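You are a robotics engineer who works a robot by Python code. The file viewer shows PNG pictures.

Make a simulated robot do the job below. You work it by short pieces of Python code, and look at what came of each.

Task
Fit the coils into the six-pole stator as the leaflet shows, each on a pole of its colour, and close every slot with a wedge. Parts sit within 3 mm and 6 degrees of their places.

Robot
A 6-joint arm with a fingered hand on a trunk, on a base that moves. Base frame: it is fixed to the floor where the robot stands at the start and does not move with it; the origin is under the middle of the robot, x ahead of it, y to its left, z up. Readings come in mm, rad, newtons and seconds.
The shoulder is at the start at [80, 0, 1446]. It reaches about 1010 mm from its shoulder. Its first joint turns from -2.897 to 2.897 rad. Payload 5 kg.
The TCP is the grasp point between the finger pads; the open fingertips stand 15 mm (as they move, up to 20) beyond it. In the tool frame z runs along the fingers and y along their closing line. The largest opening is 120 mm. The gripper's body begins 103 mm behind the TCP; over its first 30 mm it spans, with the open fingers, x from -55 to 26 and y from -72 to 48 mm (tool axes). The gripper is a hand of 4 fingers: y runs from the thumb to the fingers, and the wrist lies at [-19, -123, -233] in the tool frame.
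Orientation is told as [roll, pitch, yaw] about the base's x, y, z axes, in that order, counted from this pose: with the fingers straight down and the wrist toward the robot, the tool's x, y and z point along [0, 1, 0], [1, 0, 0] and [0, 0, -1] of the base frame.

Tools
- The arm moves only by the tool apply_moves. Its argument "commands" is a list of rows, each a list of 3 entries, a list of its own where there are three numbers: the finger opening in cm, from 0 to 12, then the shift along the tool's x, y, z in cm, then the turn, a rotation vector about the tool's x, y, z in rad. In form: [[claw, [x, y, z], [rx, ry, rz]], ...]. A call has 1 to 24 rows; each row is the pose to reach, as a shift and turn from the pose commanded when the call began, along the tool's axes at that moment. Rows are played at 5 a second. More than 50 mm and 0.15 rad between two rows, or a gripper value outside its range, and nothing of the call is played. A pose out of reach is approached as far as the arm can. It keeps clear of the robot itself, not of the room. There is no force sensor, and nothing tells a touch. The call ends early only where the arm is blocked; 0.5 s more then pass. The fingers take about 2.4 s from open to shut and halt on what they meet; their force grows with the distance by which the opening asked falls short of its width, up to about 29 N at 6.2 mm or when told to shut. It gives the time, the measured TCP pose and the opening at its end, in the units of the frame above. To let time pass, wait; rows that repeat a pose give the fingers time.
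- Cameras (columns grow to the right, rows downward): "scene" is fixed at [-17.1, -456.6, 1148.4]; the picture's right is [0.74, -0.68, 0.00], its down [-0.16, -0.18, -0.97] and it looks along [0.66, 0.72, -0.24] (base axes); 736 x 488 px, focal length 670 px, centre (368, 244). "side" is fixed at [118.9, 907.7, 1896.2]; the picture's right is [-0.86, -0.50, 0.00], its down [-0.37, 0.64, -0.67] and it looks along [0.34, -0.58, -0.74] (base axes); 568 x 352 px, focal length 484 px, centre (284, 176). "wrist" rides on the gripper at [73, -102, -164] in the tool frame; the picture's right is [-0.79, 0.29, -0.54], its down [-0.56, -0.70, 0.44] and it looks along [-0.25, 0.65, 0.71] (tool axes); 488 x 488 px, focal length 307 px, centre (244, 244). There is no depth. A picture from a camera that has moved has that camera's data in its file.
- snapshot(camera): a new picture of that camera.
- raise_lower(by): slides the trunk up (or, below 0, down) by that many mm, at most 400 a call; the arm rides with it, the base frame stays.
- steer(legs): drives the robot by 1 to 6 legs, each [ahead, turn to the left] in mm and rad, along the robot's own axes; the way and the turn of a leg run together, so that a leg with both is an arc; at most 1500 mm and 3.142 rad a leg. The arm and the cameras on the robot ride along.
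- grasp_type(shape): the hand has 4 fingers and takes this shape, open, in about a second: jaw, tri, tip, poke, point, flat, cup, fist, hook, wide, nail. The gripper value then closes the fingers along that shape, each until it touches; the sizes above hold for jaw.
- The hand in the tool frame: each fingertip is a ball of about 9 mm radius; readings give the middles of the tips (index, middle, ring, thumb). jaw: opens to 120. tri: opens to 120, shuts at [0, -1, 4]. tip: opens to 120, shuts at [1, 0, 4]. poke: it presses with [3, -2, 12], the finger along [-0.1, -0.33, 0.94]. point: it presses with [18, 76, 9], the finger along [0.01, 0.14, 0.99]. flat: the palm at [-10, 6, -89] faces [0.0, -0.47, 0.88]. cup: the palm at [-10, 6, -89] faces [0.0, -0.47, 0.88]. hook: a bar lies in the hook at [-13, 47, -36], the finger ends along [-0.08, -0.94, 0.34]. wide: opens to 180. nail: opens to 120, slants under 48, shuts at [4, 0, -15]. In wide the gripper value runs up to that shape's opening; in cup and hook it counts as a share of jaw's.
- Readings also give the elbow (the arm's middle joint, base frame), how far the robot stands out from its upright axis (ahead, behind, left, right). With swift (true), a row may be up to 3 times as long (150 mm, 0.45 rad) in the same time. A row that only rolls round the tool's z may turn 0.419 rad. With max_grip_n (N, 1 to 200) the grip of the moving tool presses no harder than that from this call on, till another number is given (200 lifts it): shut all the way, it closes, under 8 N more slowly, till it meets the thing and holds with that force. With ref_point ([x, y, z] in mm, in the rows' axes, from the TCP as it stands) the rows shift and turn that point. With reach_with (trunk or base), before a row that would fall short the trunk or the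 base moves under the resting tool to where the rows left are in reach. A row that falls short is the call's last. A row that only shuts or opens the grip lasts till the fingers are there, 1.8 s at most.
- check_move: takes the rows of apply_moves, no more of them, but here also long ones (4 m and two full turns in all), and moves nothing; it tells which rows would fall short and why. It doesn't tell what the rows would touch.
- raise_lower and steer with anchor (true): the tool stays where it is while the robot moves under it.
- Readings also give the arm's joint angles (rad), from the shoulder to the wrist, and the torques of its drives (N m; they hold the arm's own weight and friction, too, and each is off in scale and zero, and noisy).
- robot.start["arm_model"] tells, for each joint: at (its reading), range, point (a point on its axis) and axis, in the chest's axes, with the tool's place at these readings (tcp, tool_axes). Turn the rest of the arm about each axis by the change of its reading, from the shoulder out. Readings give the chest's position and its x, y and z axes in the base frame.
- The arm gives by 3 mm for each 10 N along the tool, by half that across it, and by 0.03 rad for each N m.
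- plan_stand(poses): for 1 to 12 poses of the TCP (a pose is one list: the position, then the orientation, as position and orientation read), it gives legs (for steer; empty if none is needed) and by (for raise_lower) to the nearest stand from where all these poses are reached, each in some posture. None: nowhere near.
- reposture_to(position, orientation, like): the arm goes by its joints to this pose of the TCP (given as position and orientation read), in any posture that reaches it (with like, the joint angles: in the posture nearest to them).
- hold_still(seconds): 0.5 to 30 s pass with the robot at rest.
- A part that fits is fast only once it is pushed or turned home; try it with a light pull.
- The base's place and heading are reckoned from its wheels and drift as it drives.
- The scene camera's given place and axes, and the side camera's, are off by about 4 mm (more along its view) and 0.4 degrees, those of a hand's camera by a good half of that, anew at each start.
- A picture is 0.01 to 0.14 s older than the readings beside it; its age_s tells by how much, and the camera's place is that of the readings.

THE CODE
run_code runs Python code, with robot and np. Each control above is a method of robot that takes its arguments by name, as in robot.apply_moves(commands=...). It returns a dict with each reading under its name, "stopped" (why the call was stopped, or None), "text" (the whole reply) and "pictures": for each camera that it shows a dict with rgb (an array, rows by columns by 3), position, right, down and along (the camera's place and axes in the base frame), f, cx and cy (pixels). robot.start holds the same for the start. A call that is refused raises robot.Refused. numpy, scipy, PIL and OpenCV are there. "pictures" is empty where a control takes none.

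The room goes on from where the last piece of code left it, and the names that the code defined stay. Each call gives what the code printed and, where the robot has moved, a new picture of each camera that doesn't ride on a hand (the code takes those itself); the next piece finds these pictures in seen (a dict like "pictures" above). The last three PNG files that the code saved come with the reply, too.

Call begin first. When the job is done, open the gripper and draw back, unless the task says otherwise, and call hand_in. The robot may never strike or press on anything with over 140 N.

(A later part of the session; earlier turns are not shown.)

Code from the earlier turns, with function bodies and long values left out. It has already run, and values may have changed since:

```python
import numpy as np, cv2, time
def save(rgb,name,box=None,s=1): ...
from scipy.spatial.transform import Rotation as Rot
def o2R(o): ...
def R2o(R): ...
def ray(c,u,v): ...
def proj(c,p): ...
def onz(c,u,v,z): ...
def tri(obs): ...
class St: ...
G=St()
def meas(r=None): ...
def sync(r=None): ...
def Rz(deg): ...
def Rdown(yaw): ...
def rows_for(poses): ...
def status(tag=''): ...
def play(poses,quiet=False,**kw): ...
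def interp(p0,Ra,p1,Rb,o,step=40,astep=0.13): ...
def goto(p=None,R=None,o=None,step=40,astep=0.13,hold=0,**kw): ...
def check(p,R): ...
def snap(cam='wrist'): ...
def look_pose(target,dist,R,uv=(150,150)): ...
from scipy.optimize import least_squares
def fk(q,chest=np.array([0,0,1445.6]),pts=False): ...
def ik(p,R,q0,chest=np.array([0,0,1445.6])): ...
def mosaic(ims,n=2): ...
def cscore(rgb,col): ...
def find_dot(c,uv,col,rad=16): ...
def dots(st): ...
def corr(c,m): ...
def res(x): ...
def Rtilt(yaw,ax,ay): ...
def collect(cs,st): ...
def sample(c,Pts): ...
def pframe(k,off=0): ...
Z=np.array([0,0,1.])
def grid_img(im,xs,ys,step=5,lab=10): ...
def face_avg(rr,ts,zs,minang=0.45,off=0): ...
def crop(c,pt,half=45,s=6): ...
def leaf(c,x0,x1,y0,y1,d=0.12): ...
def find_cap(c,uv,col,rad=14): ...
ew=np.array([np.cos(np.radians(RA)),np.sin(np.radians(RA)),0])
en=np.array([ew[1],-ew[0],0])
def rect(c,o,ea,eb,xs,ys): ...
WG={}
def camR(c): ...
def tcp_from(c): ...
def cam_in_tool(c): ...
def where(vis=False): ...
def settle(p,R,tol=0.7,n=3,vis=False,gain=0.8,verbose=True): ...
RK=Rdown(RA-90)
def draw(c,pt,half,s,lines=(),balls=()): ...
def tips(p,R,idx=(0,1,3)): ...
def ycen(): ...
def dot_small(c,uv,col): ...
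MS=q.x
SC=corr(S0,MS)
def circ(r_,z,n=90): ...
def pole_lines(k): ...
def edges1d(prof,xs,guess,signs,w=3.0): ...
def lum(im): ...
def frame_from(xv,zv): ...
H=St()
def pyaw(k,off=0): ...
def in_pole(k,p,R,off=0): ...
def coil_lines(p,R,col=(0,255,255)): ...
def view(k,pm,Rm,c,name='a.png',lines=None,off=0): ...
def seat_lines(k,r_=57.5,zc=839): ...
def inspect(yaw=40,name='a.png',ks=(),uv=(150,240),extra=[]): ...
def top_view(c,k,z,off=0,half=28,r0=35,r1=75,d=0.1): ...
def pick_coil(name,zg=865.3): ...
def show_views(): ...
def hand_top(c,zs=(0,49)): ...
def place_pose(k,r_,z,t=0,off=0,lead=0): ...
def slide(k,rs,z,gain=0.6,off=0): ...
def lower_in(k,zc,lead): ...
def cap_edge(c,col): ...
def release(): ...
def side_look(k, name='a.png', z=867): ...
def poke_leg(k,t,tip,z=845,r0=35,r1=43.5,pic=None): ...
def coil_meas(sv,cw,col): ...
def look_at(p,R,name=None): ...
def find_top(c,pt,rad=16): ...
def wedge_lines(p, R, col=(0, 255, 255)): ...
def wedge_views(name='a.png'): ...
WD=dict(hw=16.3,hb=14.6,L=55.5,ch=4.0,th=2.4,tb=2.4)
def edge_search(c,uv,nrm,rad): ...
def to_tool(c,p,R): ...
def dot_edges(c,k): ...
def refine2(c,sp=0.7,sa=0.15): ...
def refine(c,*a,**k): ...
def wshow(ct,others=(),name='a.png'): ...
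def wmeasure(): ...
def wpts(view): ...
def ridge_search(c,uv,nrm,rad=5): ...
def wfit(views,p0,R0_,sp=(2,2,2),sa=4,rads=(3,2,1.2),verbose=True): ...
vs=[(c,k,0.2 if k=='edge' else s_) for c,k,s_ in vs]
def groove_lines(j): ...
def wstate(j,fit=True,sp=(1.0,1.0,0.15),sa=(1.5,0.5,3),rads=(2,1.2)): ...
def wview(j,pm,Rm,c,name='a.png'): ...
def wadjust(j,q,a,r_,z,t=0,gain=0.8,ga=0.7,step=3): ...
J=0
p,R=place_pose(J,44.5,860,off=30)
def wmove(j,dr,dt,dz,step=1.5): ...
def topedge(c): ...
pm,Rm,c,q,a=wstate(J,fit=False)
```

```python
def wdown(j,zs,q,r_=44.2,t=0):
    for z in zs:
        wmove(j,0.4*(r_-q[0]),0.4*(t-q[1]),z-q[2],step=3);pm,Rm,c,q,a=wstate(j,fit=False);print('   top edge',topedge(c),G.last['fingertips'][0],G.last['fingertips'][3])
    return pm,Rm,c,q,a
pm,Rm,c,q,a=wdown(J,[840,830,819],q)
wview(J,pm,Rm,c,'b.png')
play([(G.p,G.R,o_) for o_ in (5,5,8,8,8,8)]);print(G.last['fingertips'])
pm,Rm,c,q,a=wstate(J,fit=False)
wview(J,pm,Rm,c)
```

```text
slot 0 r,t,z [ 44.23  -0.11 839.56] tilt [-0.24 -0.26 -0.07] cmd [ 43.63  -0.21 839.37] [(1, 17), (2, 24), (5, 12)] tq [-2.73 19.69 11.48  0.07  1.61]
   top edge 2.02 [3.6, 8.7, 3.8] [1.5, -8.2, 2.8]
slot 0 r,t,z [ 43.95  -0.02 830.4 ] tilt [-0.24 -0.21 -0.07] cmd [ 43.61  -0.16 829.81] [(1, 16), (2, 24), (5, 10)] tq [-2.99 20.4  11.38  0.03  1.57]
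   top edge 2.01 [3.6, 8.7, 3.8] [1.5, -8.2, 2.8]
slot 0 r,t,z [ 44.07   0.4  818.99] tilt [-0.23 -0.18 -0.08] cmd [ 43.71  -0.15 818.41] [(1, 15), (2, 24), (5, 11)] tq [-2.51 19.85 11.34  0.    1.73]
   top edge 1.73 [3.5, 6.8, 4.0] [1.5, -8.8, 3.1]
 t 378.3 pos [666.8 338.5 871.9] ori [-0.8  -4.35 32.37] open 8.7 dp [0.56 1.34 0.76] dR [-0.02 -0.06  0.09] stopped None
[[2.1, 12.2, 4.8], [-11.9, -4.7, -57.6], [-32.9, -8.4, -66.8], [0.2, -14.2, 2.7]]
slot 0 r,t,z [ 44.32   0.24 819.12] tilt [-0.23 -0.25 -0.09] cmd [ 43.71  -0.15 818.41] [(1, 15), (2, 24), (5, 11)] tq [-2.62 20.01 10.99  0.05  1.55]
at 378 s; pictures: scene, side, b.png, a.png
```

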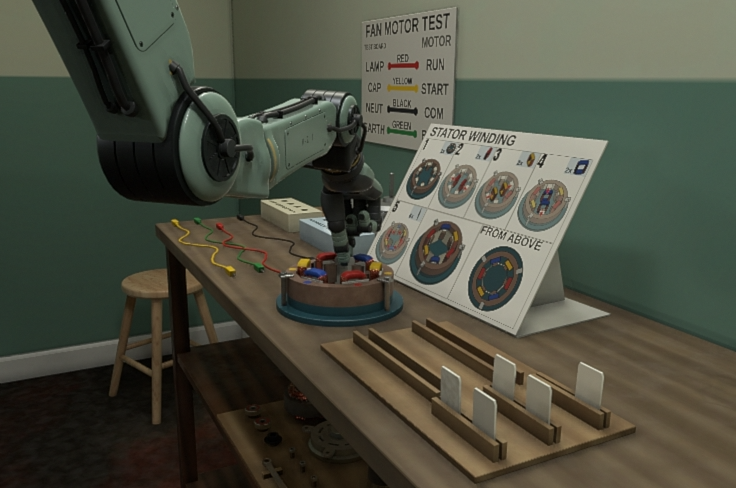

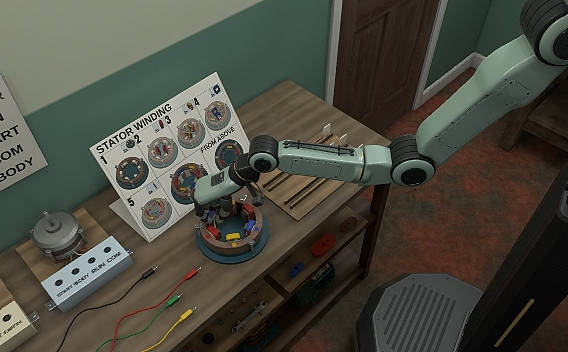

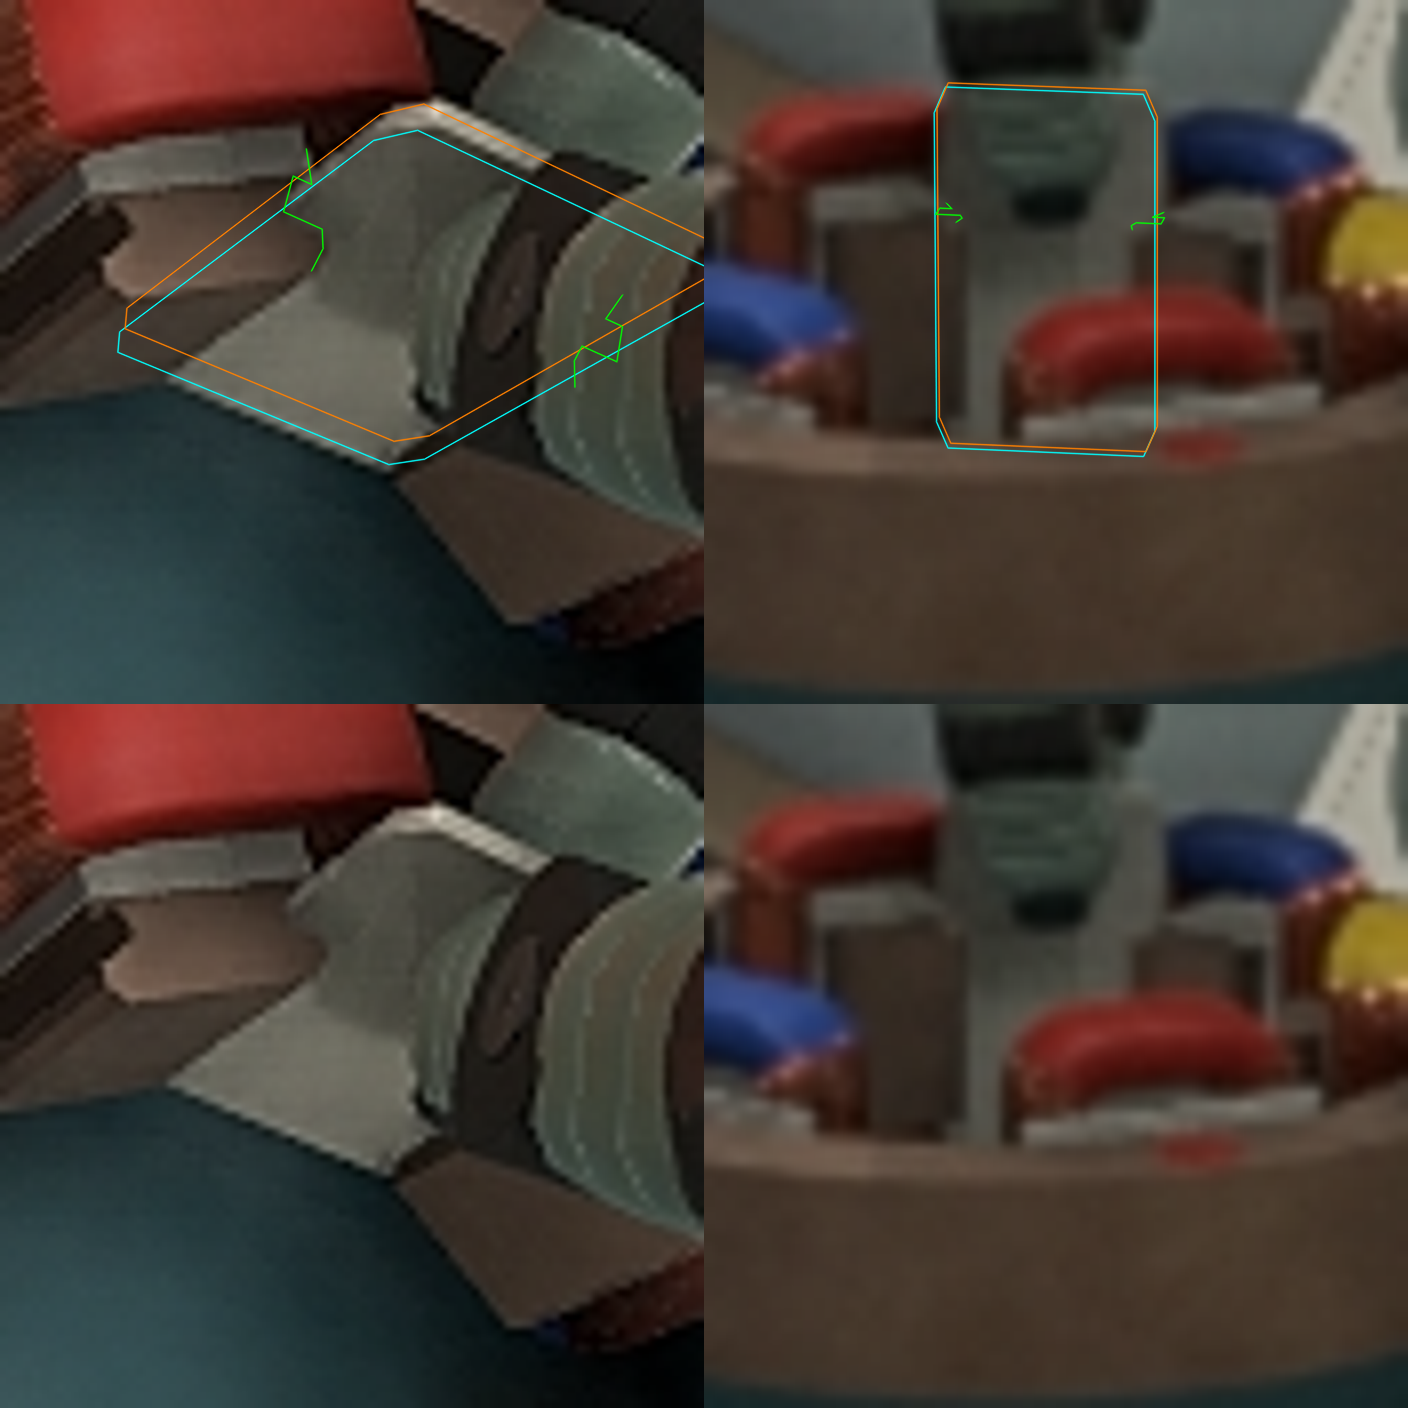

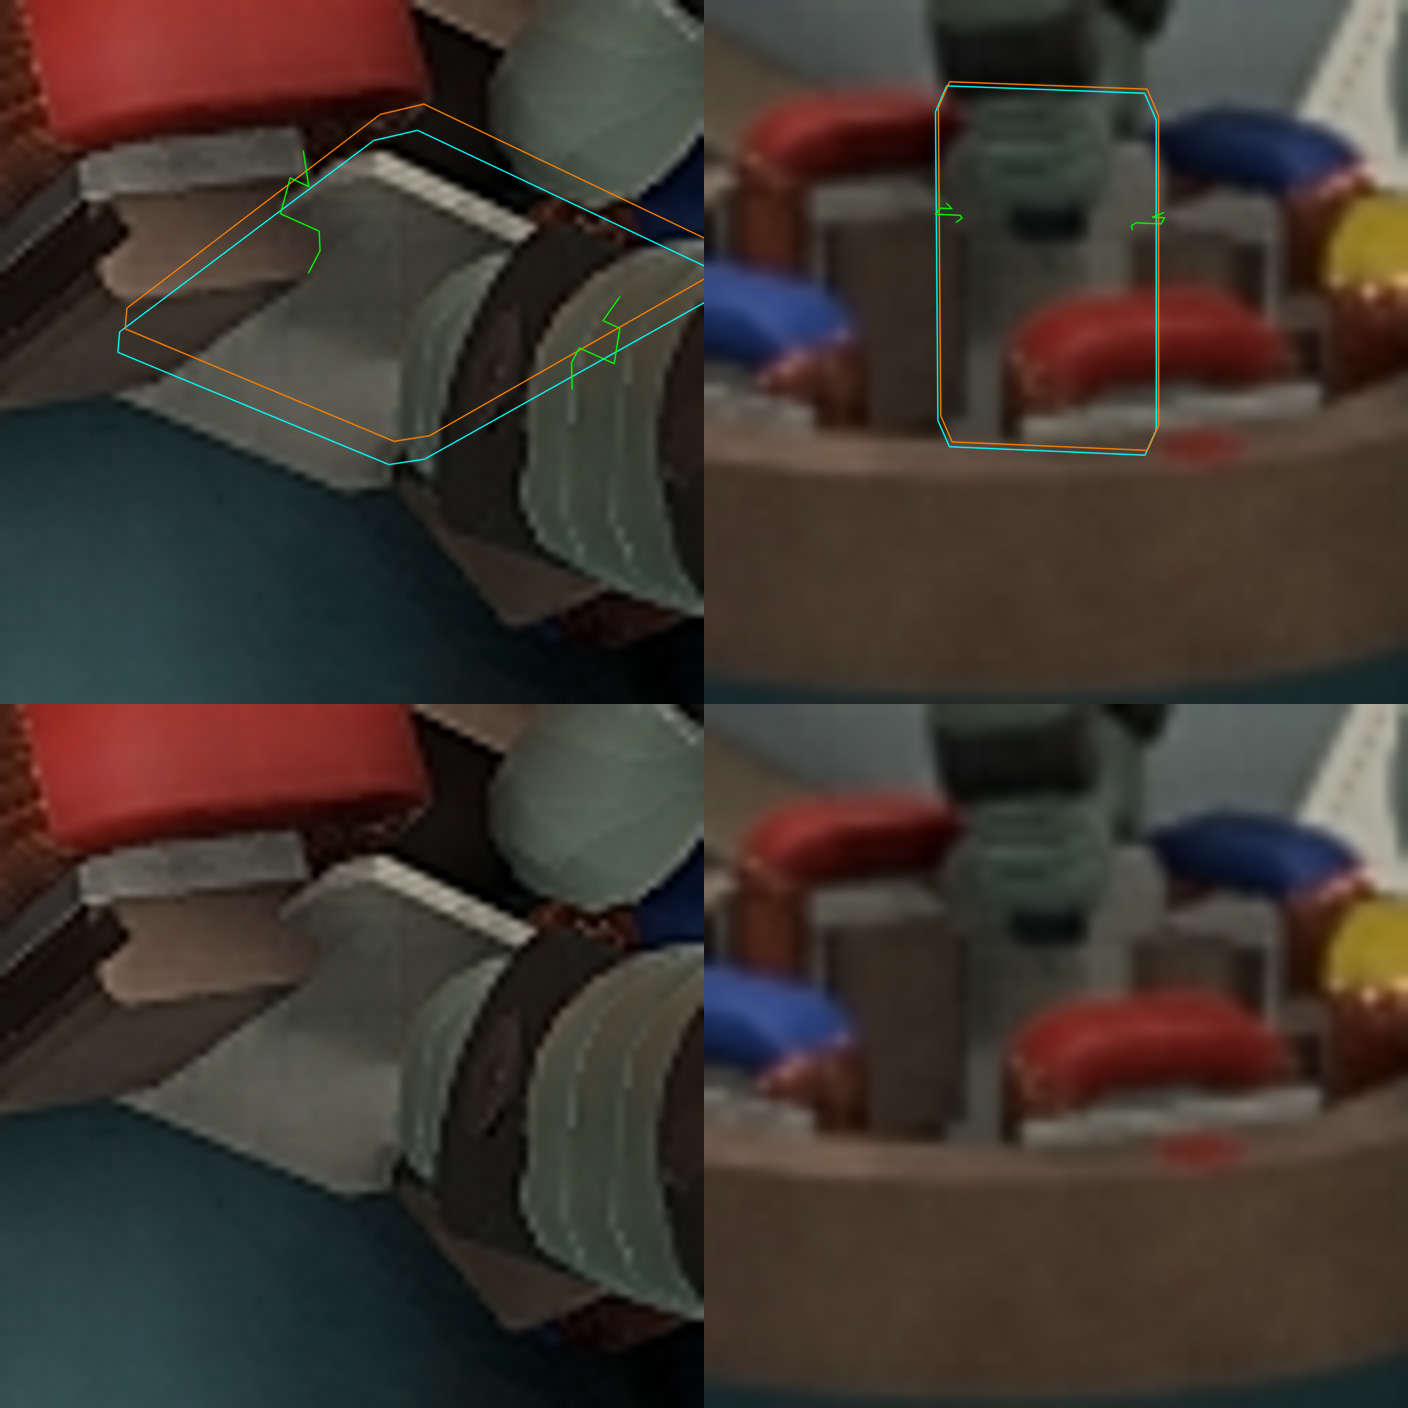

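```python
goto(G.p+Z*20,step=8,quiet=True)
def slot_face(c,j,r_=43.1):
    o,er,et=pframe(j,30);xs=np.arange(-25,25,0.1);zs=np.arange(875,800,-0.1)
    return grid_img(rect(c,o+r_*er,-et,Z,xs,zs)*1.5,xs,zs)
def wseat_lines(j):
    o,er,et=pframe(j,30);return wedge_lines(o+44.3*er+810*Z,Rdown(pyaw(j,30)))
G.open=22
c=inspect(20,name='b.png',extra=wseat_lines(0))
sc=corr(snap('scene'),MS)
save(np.hstack([slot_face(c,0),slot_face(sc,0)]),'a.png')
```

```text
at 381 s; pictures: scene, side, b.png, a.png
```

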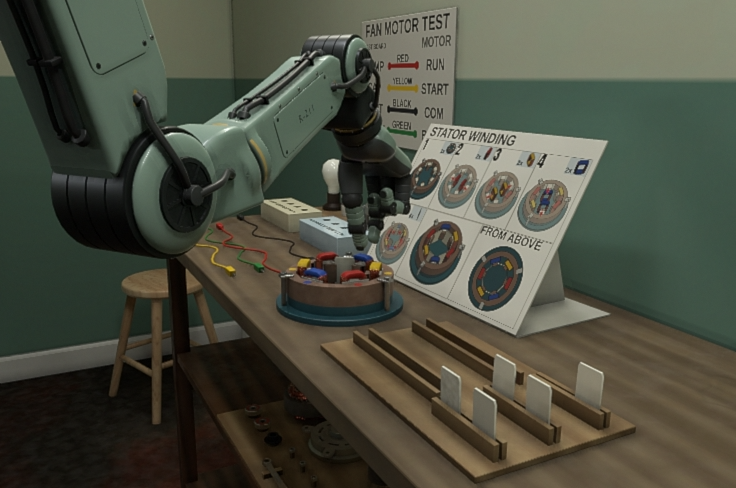

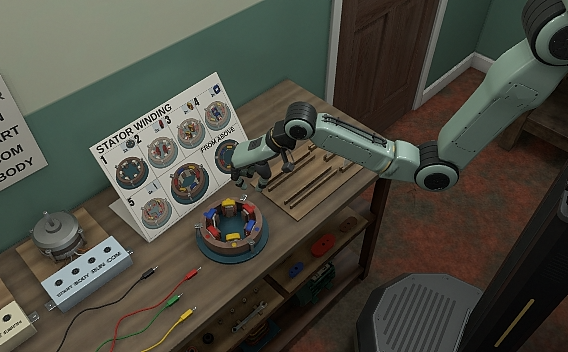

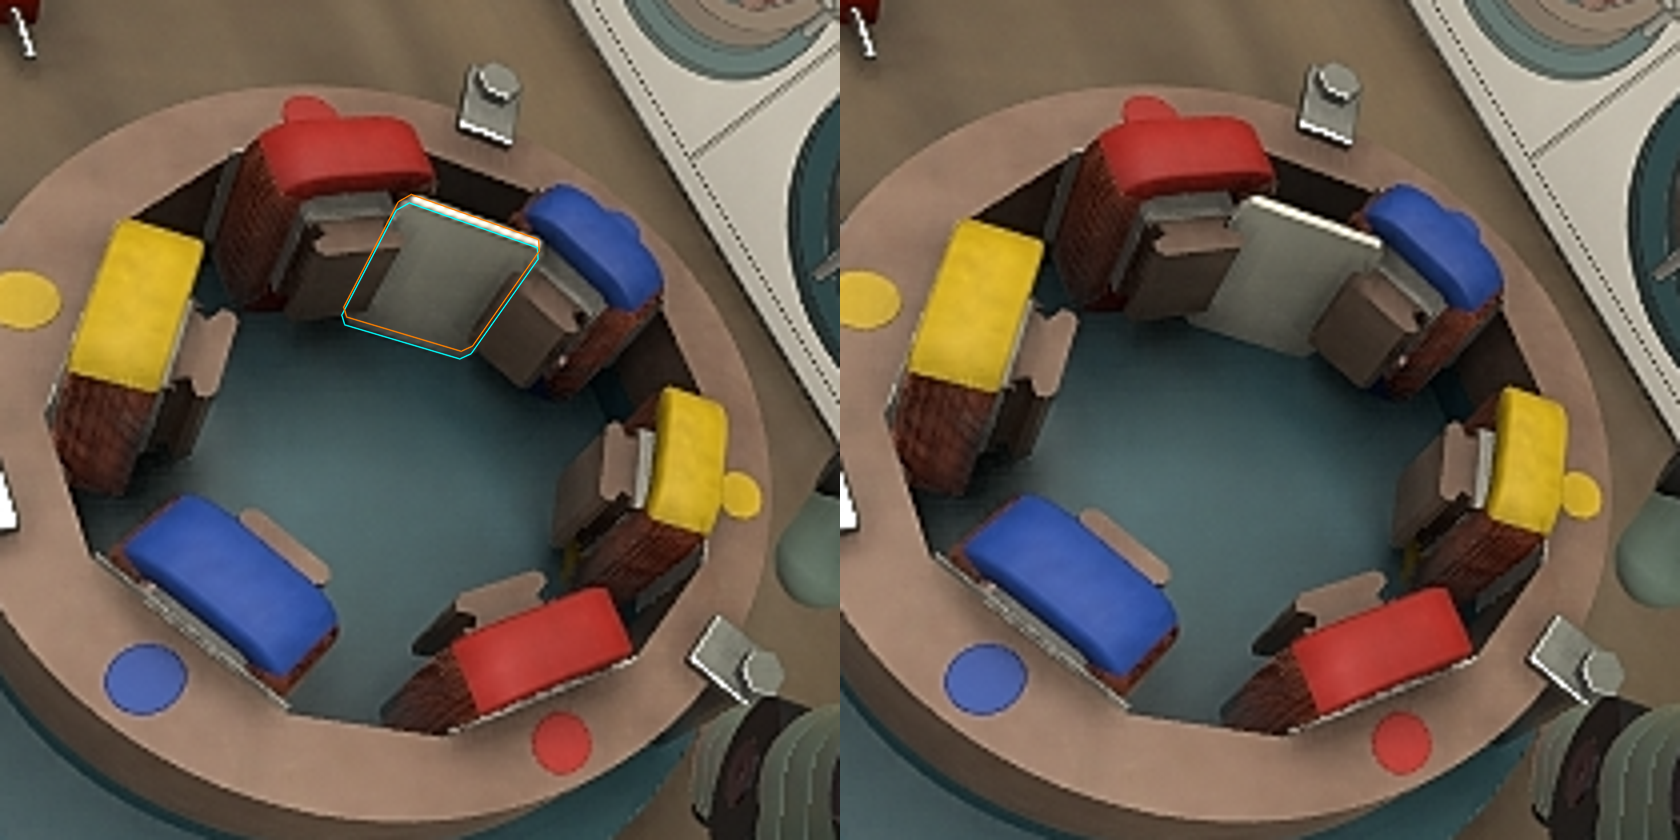

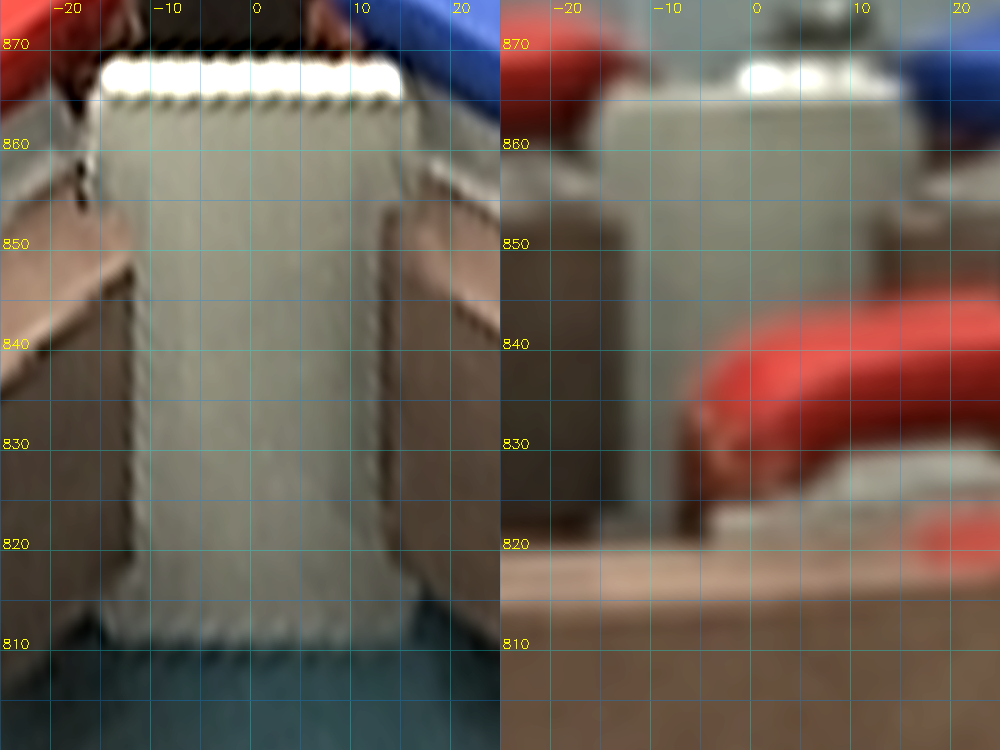

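```python
WD.update(L=54.7)
def pick_wedge(name):
    tg=WG[name]*[1,1,0]-1.5*ew+0.3*en
    if G.p[2]<920: goto([G.p[0],G.p[1],925],quiet=True)
    goto(tg+Z*925,RK,o=22,quiet=True)
    goto(tg+Z*882,step=20,hold=1,quiet=True)
    pm,Rm,c=where();e=tg+Z*882-pm
    xs=np.arange(-25,25,0.1);ys=np.arange(15,-15,-0.1)
    a0=grid_img(rect(c,WG[name],-ew,en,xs,ys),xs,ys,5,5)
    goto(tg+Z*861+0.5*e,step=10,hold=1,quiet=True)
    pm,Rm,c=where();e=tg+Z*861-pm;print('err',e)
    if np.abs(e).max()>1.5: goto(G.p+0.6*e,hold=1,quiet=True)
    goto(o=8,hold=1,max_grip_n=10,quiet=True)
    goto(o=0,hold=3,quiet=True)
    goto(G.p+Z*24,step=8,quiet=True);goto([G.p[0],G.p[1],960],step=25,hold=1,quiet=True)
    pm,Rm,c=where();print(G.last['opening'],G.last['fingertips'])
    save(np.hstack([a0,crop(cam_in_tool(c),[2,0,24],50,3)]),'c.png');return c
def wcoarse(ct):
    # coarse search of the in-hand pose on the wrist picture
    f=np.ascontiguousarray(ct['rgb'],np.float32);g=cv2.GaussianBlur(f,(0,0),0.9)
    gx=cv2.Sobel(g,cv2.CV_32F,1,0)/8;gy=cv2.Sobel(g,cv2.CV_32F,0,1)/8
    E=wpts('wrist')+[(np.array([x,1.2,-WD['L']]),np.array([1.,0,0]),1) for x in(7,9,11,13)]
    A=np.array([e[0] for e in E]);Dd=np.array([e[1] for e in E]);best=[]
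    for pit in np.arange(-4,11,1.):
      for yw in np.arange(-16,9,2.):
        for ro in(-2,0,2):
          R=Rot.from_rotvec(np.radians([pit,ro,yw])).as_matrix()
          for x in np.arange(-2,6.1,1.):
           for y in(-0.7,0,0.7):
            p=np.array([x,y,4])+R@[0,0,49.3];uv=proj(ct,p+A@R.T);t=proj(ct,p+(A+Dd)@R.T)-uv;t/=np.linalg.norm(t,axis=1,keepdims=True)
            u=(uv[None,:,0]-.5).astype(np.float32);v=(uv[None,:,1]-.5).astype(np.float32)
            d=cv2.remap(gx,u,v,cv2.INTER_LINEAR)[0]*-t[:,1:2]+cv2.remap(gy,u,v,cv2.INTER_LINEAR)[0]*t[:,0:1]
            best.append((np.minimum(np.linalg.norm(d,axis=1),14).sum(),pit,ro,yw,x,y))
    b=max(best);print('coarse',b);R=Rot.from_rotvec(np.radians(b[1:4])).as_matrix();return np.array([b[4],b[5],4])+R@[0,0,49.3],R
def wmeasure():
    pos=np.array([590,262,905.]);d=pos-SC['position'];yf=np.degrees(np.arctan2(d[1],d[0]));vs=[]
    for yaw,kind in((yf-90,'edge'),(yf,'face')):
        R=Rdown(yaw)@H.R.T;goto(pos-R@H.p,R,hold=1,quiet=True)
        p_,R_,c_=where(True);s_=to_tool(corr(snap('scene'),MS),p_,R_);ct=cam_in_tool(c_);print(c_['nd'])
        vs+=[(s_,kind,0.2 if kind=='edge' else 0.5),(ct,'wrist',0.4)]
    H.p,H.R=wfit([vs[0],vs[2]],H.p,H.R,sa=(4,4,0.5))
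    H.p,H.R=wfit([vs[0],vs[2],vs[3]],H.p,H.R,rads=(2.5,1.5,1.2))
    wshow(vs[3][0],[vs[2][0],vs[0][0]]);return vs
c=pick_wedge('w6')
H.p,H.R=wcoarse(cam_in_tool(c));H.p,H.R=wfit([(cam_in_tool(c),'wrist',0.4)],H.p,H.R,sp=(1,1,.3),sa=(1,1,3),rads=(1.5,1.2))
wshow(cam_in_tool(c),name='b.png')
```

```text
err [-0.46 -0.83  0.96]
0.0 [[2.8, 6.3, 5.0], [-11.0, -3.4, -68.1], [-32.6, -5.2, -77.6], [0.0, -9.4, 2.6]]
coarse (np.float64(476.0), np.float64(6.0), 0, np.float64(-6.0), np.float64(2.0), -0.7)
   wedge bottom [ 1.02 -5.25 52.99] rot [ 6.   -0.05 -8.13] n 30 mad 0.1 off 0.0
at 393 s; pictures: scene, side, c.png, b.png
```

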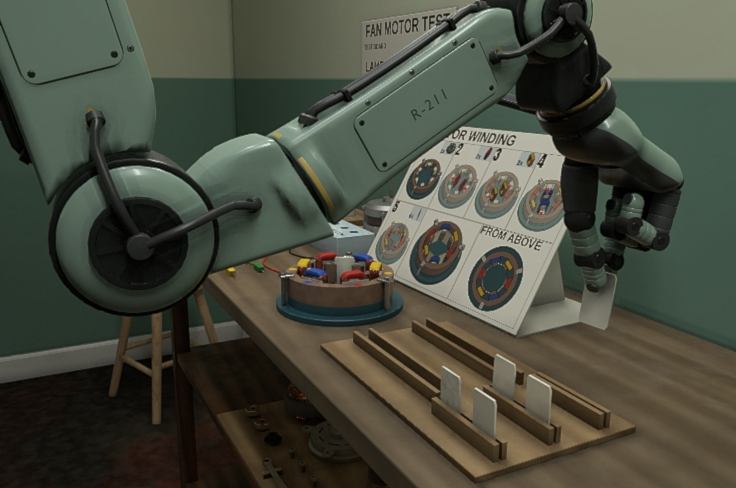

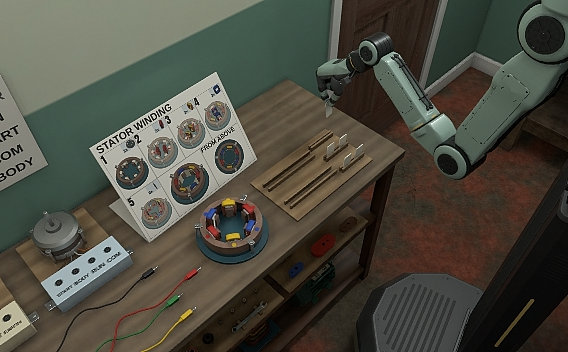

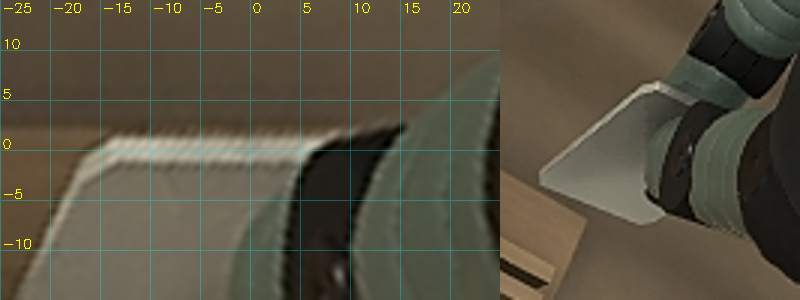

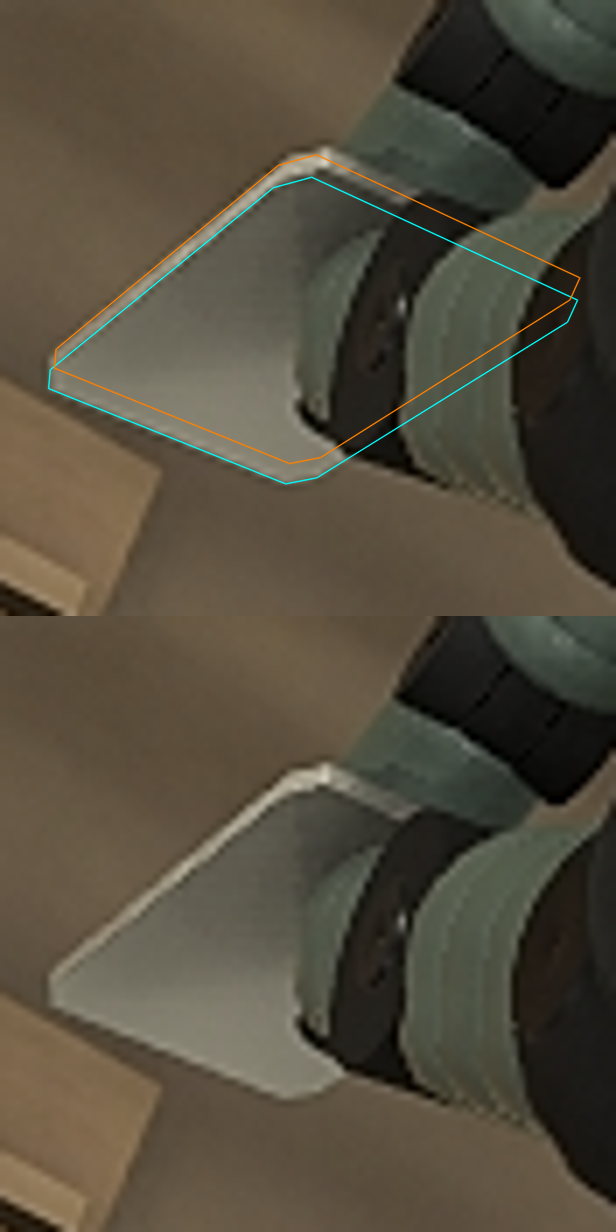

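```python
vs=wmeasure()
import shutil;shutil.copy('a.png','b.png')
def whover(j,r_=44.6):
    p,R=place_pose(j,r_,892,off=30);goto(p,R,quiet=True)
    p,R=place_pose(j,r_,861,off=30);goto(p,R,step=10,hold=1,quiet=True)
    kw=dict(sa=(0.5,0.3,3))
    pm,Rm,c,q,a=wstate(j,**kw)
    wadjust(j,q,a,r_,858.3)
    pm,Rm,c,q,a=wstate(j,**kw)
    if abs(q[0]-r_)>0.5 or abs(q[1])>0.7 or abs(a[2])>0.7:
        wadjust(j,q,a,r_,q[2]-0.5,gain=0.7);pm,Rm,c,q,a=wstate(j,**kw)
    wview(j,pm,Rm,c);print('top',topedge(c));return pm,Rm,c,q,a
J=1
pm,Rm,c,q,a=whover(J)
```

```text
[(0, 15), (2, 24), (3, 24), (5, 12)]
[(1, 11), (2, 24), (3, 24), (4, 22)]
   wedge bottom [ 2.12 -6.05 51.89] rot [ 6.26  0.35 -8.11] n 30 mad 0.12 off 0.01
   wedge bottom [ 1.93 -5.92 51.81] rot [ 6.22  0.01 -7.59] n 60 mad 0.15 off 0.07
   wedge bottom [ 2.79 -6.07 51.81] rot [ 2.45  0.45 -7.45] n 30 mad 0.23 off 0.0
slot 1 r,t,z [ 45.81   0.56 861.13] tilt [ 0.47 -3.73 -0.1 ] cmd [ 44.57   0.86 860.99] [(0, 12), (2, 17), (3, 24)] tq [-2.41 23.69  9.79  1.41  0.58]
   wedge bottom [ 2.75 -6.01 51.8 ] rot [ 2.35  0.49 -7.59] n 30 mad 0.13 off 0.0
slot 1 r,t,z [ 44.69  -0.64 859.16] tilt [-0.31 -1.24 -0.04] cmd [ 43.66   0.38 858.73] [(0, 12), (2, 17), (3, 24)] tq [-2.89 22.6  10.21  1.23  0.56]
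top 4.38
at 403 s; pictures: scene, side, b.png, a.png
```

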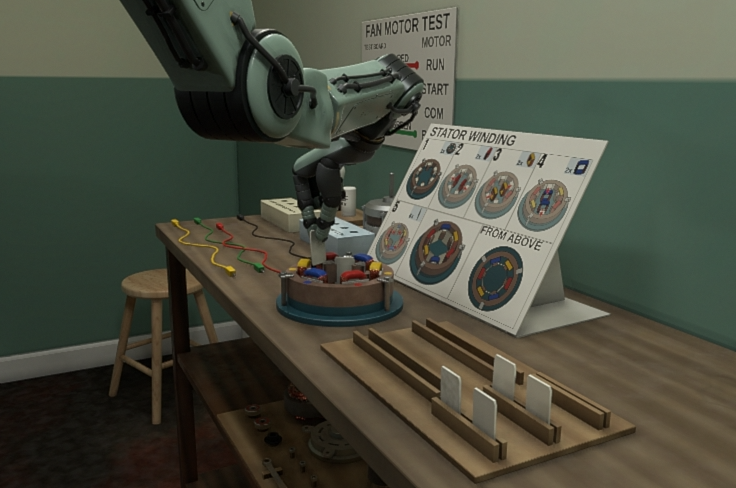

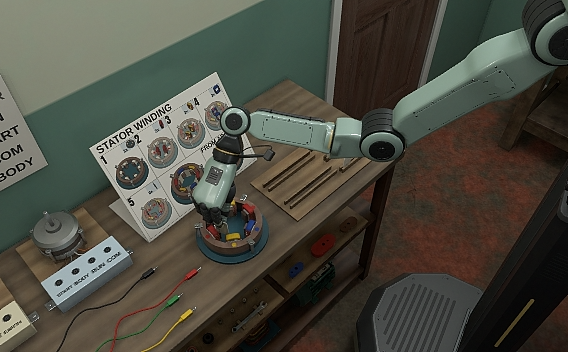

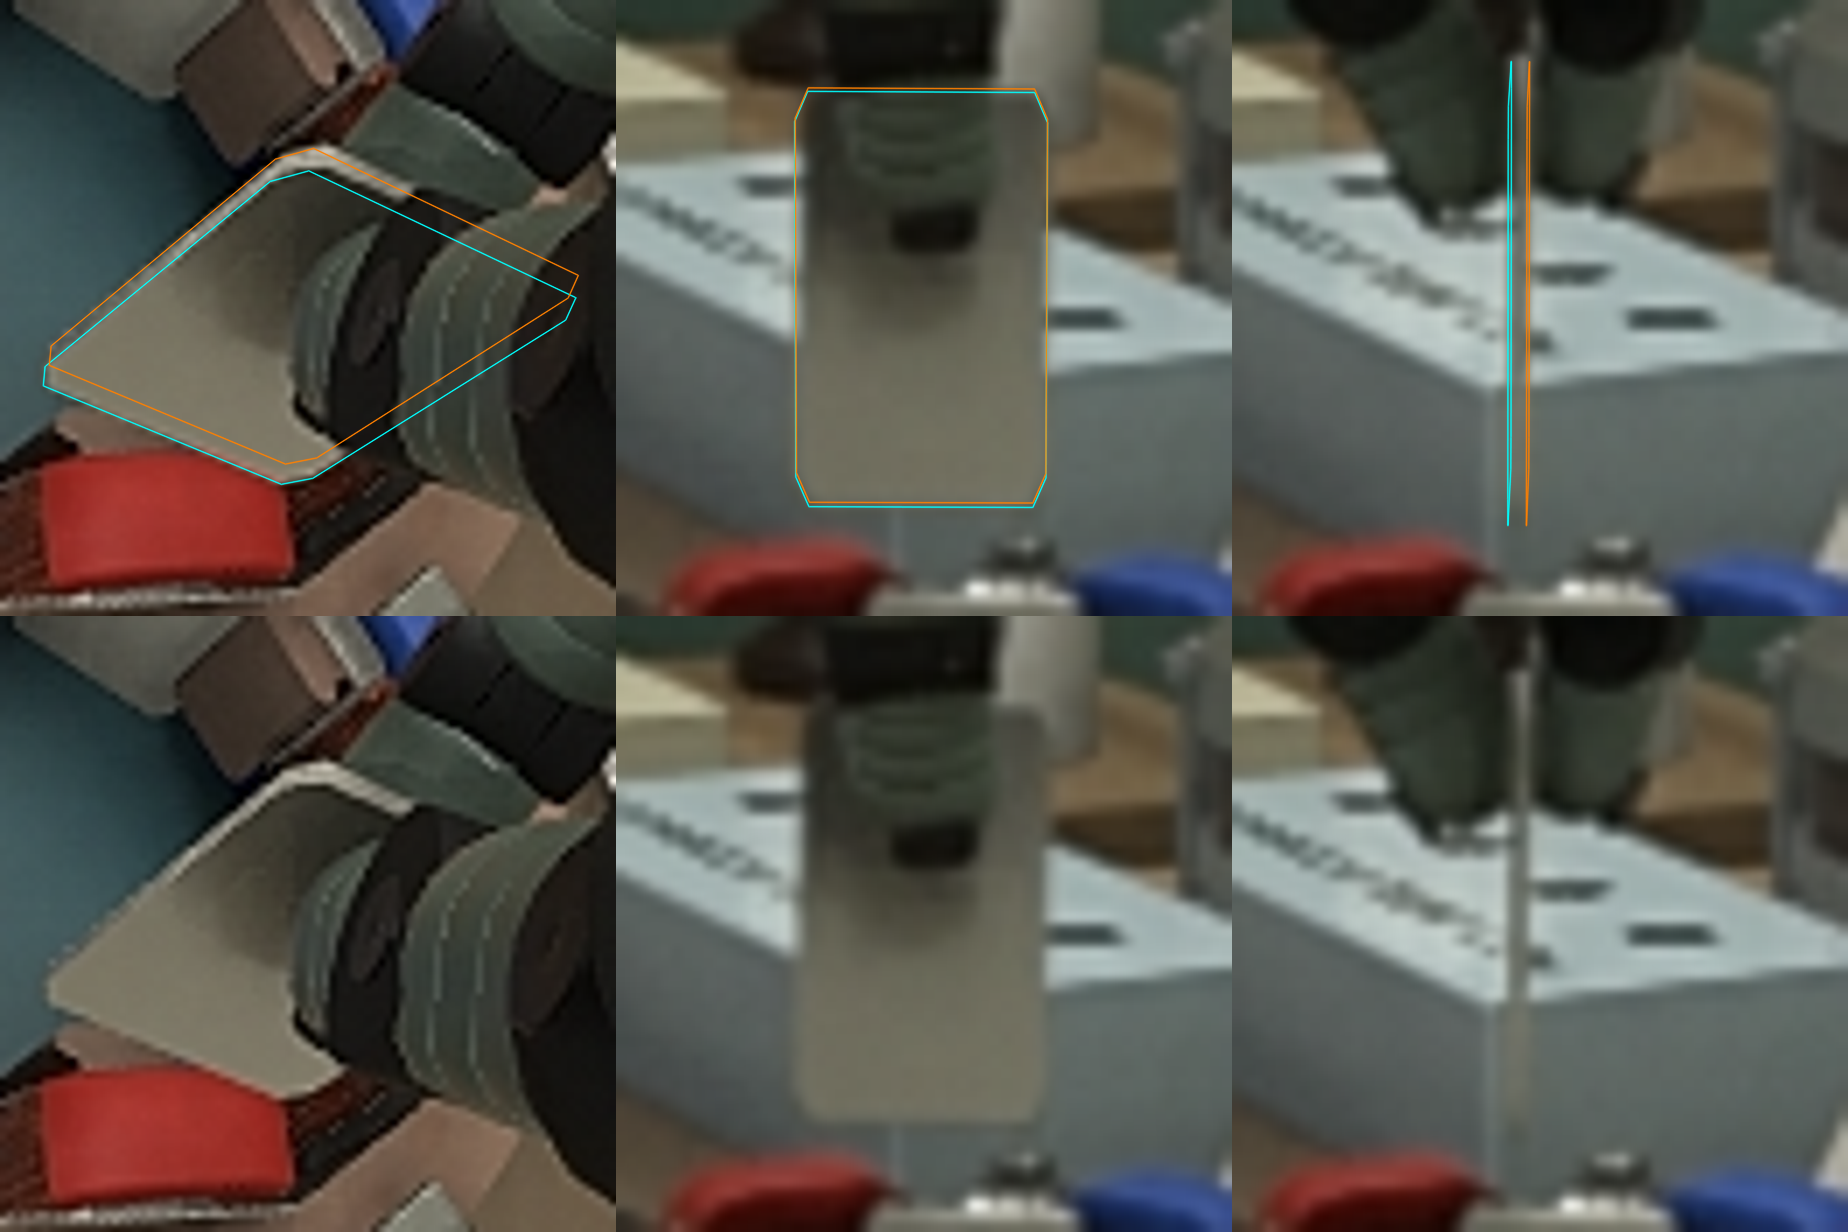

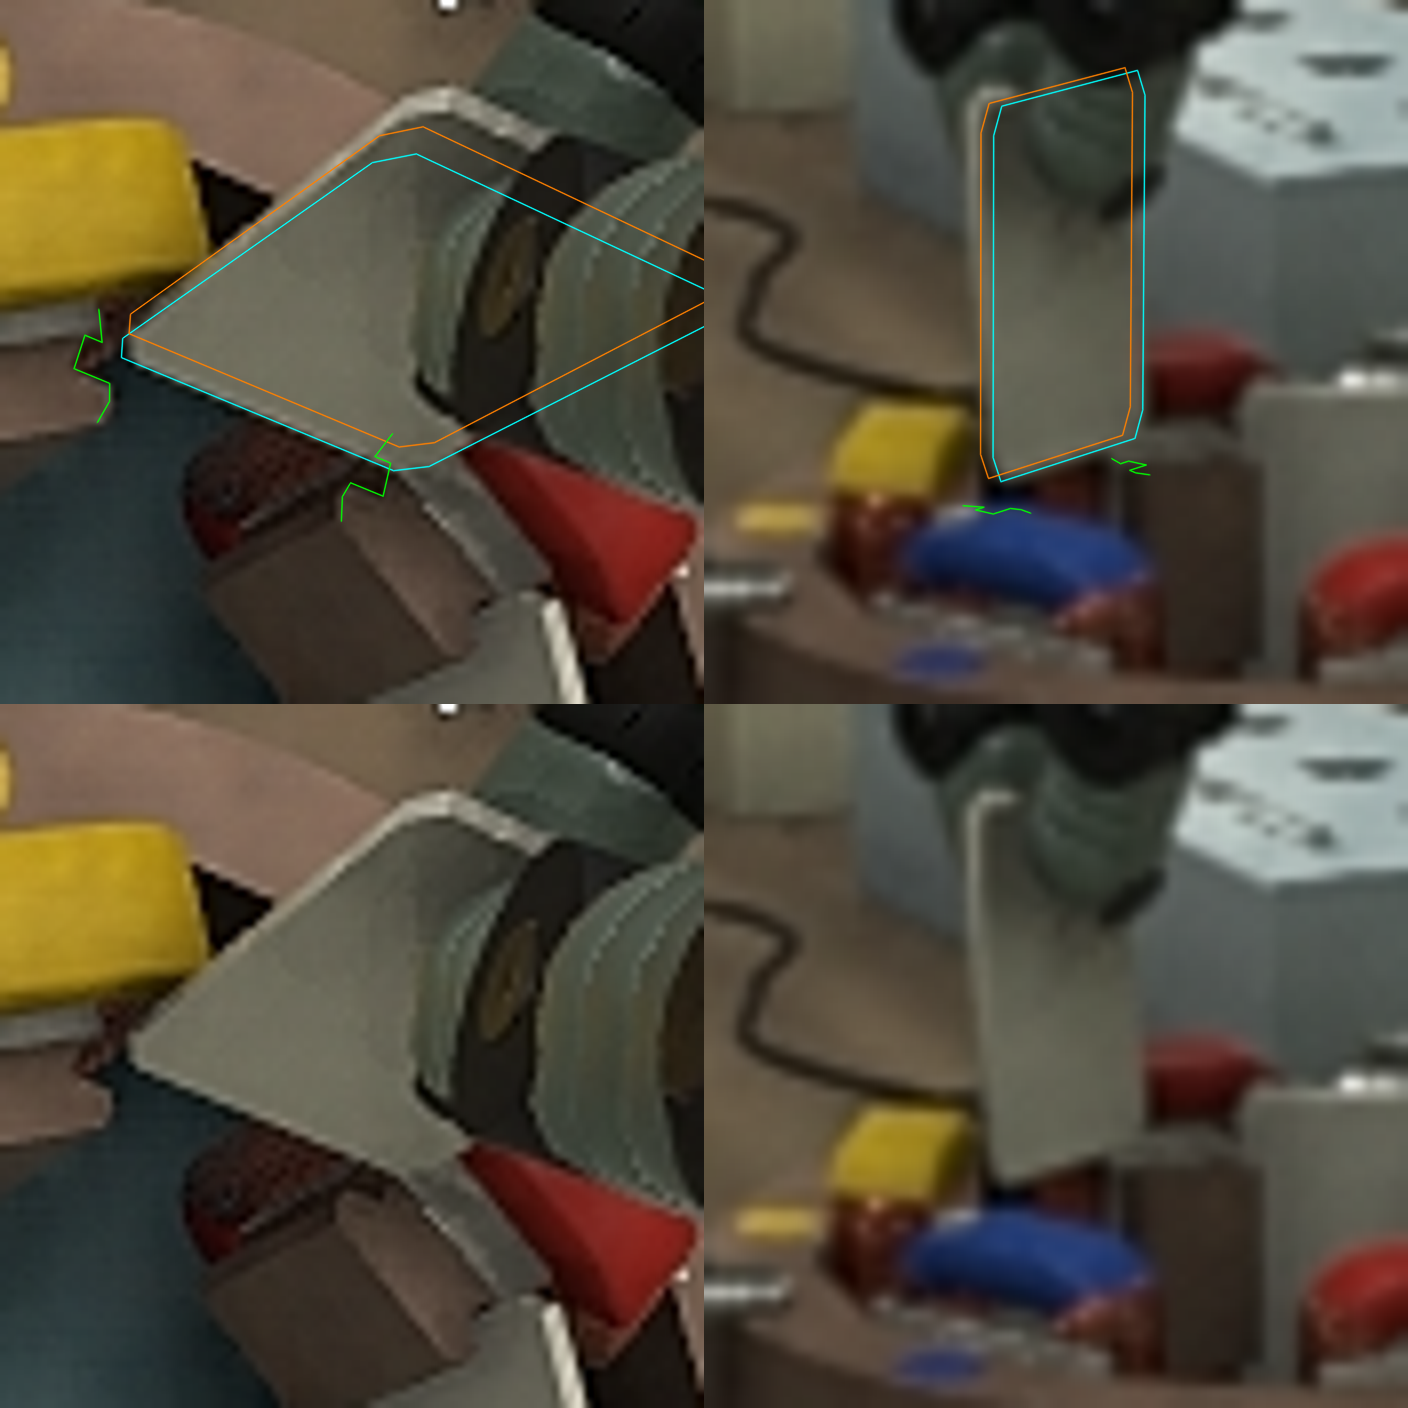

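```python
_wpts=wpts
def wpts(view):
    if view=='bottom':
        hb,tb=WD['hb'],WD['tb'];return [(np.array([x,-tb/2,0]),np.array([1.,0,0]),1) for x in np.linspace(-hb+1.5,hb-1.5,14)]
    return _wpts(view)
def wstate(j,fit=True,**kw):
    pm,Rm,c=where(True)
    if fit: H.p,H.R=wfit([(cam_in_tool(c),'bottom',0.4)],H.p,H.R,sp=(0.01,1,0.01),sa=(0.01,0.01,3),rads=(1.5,1.0))
    q,a=in_pole(j,pm,Rm,30);qc,_=in_pole(j,G.p,G.R,30)
    print('slot',j,'r,t,z',q,'tilt',a,'cmd',qc,c['nd'],'tq',np.array(G.last['joint torques'])[[0,1,3,4,5]]);return pm,Rm,c,q,a
H.p=np.array([1.93,-5.92,51.81]);H.R=Rot.from_rotvec(np.radians([6.22,0.01,-7.59])).as_matrix()
pm,Rm,c,q,a=wstate(J)
wadjust(J,q,a,44.6,858.5,ga=0.9)
pm,Rm,c,q,a=wstate(J);wview(J,pm,Rm,c);print(topedge(c))
```

```text
wedge bottom [ 1.93 -5.94 51.81] rot [ 6.22  0.01 -7.64] n 14 mad 0.09 off 0.0
slot 1 r,t,z [ 44.65  -1.47 859.18] tilt [-0.53  2.66 -0.03] cmd [ 43.62  -0.45 858.74] [(0, 12), (2, 17), (3, 24)] tq [-2.89 22.6  10.21  1.23  0.56]
   wedge bottom [ 1.93 -5.95 51.81] rot [ 6.22  0.01 -7.5 ] n 14 mad 0.11 off 0.0
slot 1 r,t,z [ 44.33   0.1  858.76] tilt [ 0.22  0.39 -0.1 ] cmd [ 43.57   0.73 858.19] [(0, 12), (2, 17), (3, 24)] tq [-2.55 23.56  9.88  1.44  0.39]
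1.59
at 403 s; pictures: scene, side, a.png
```

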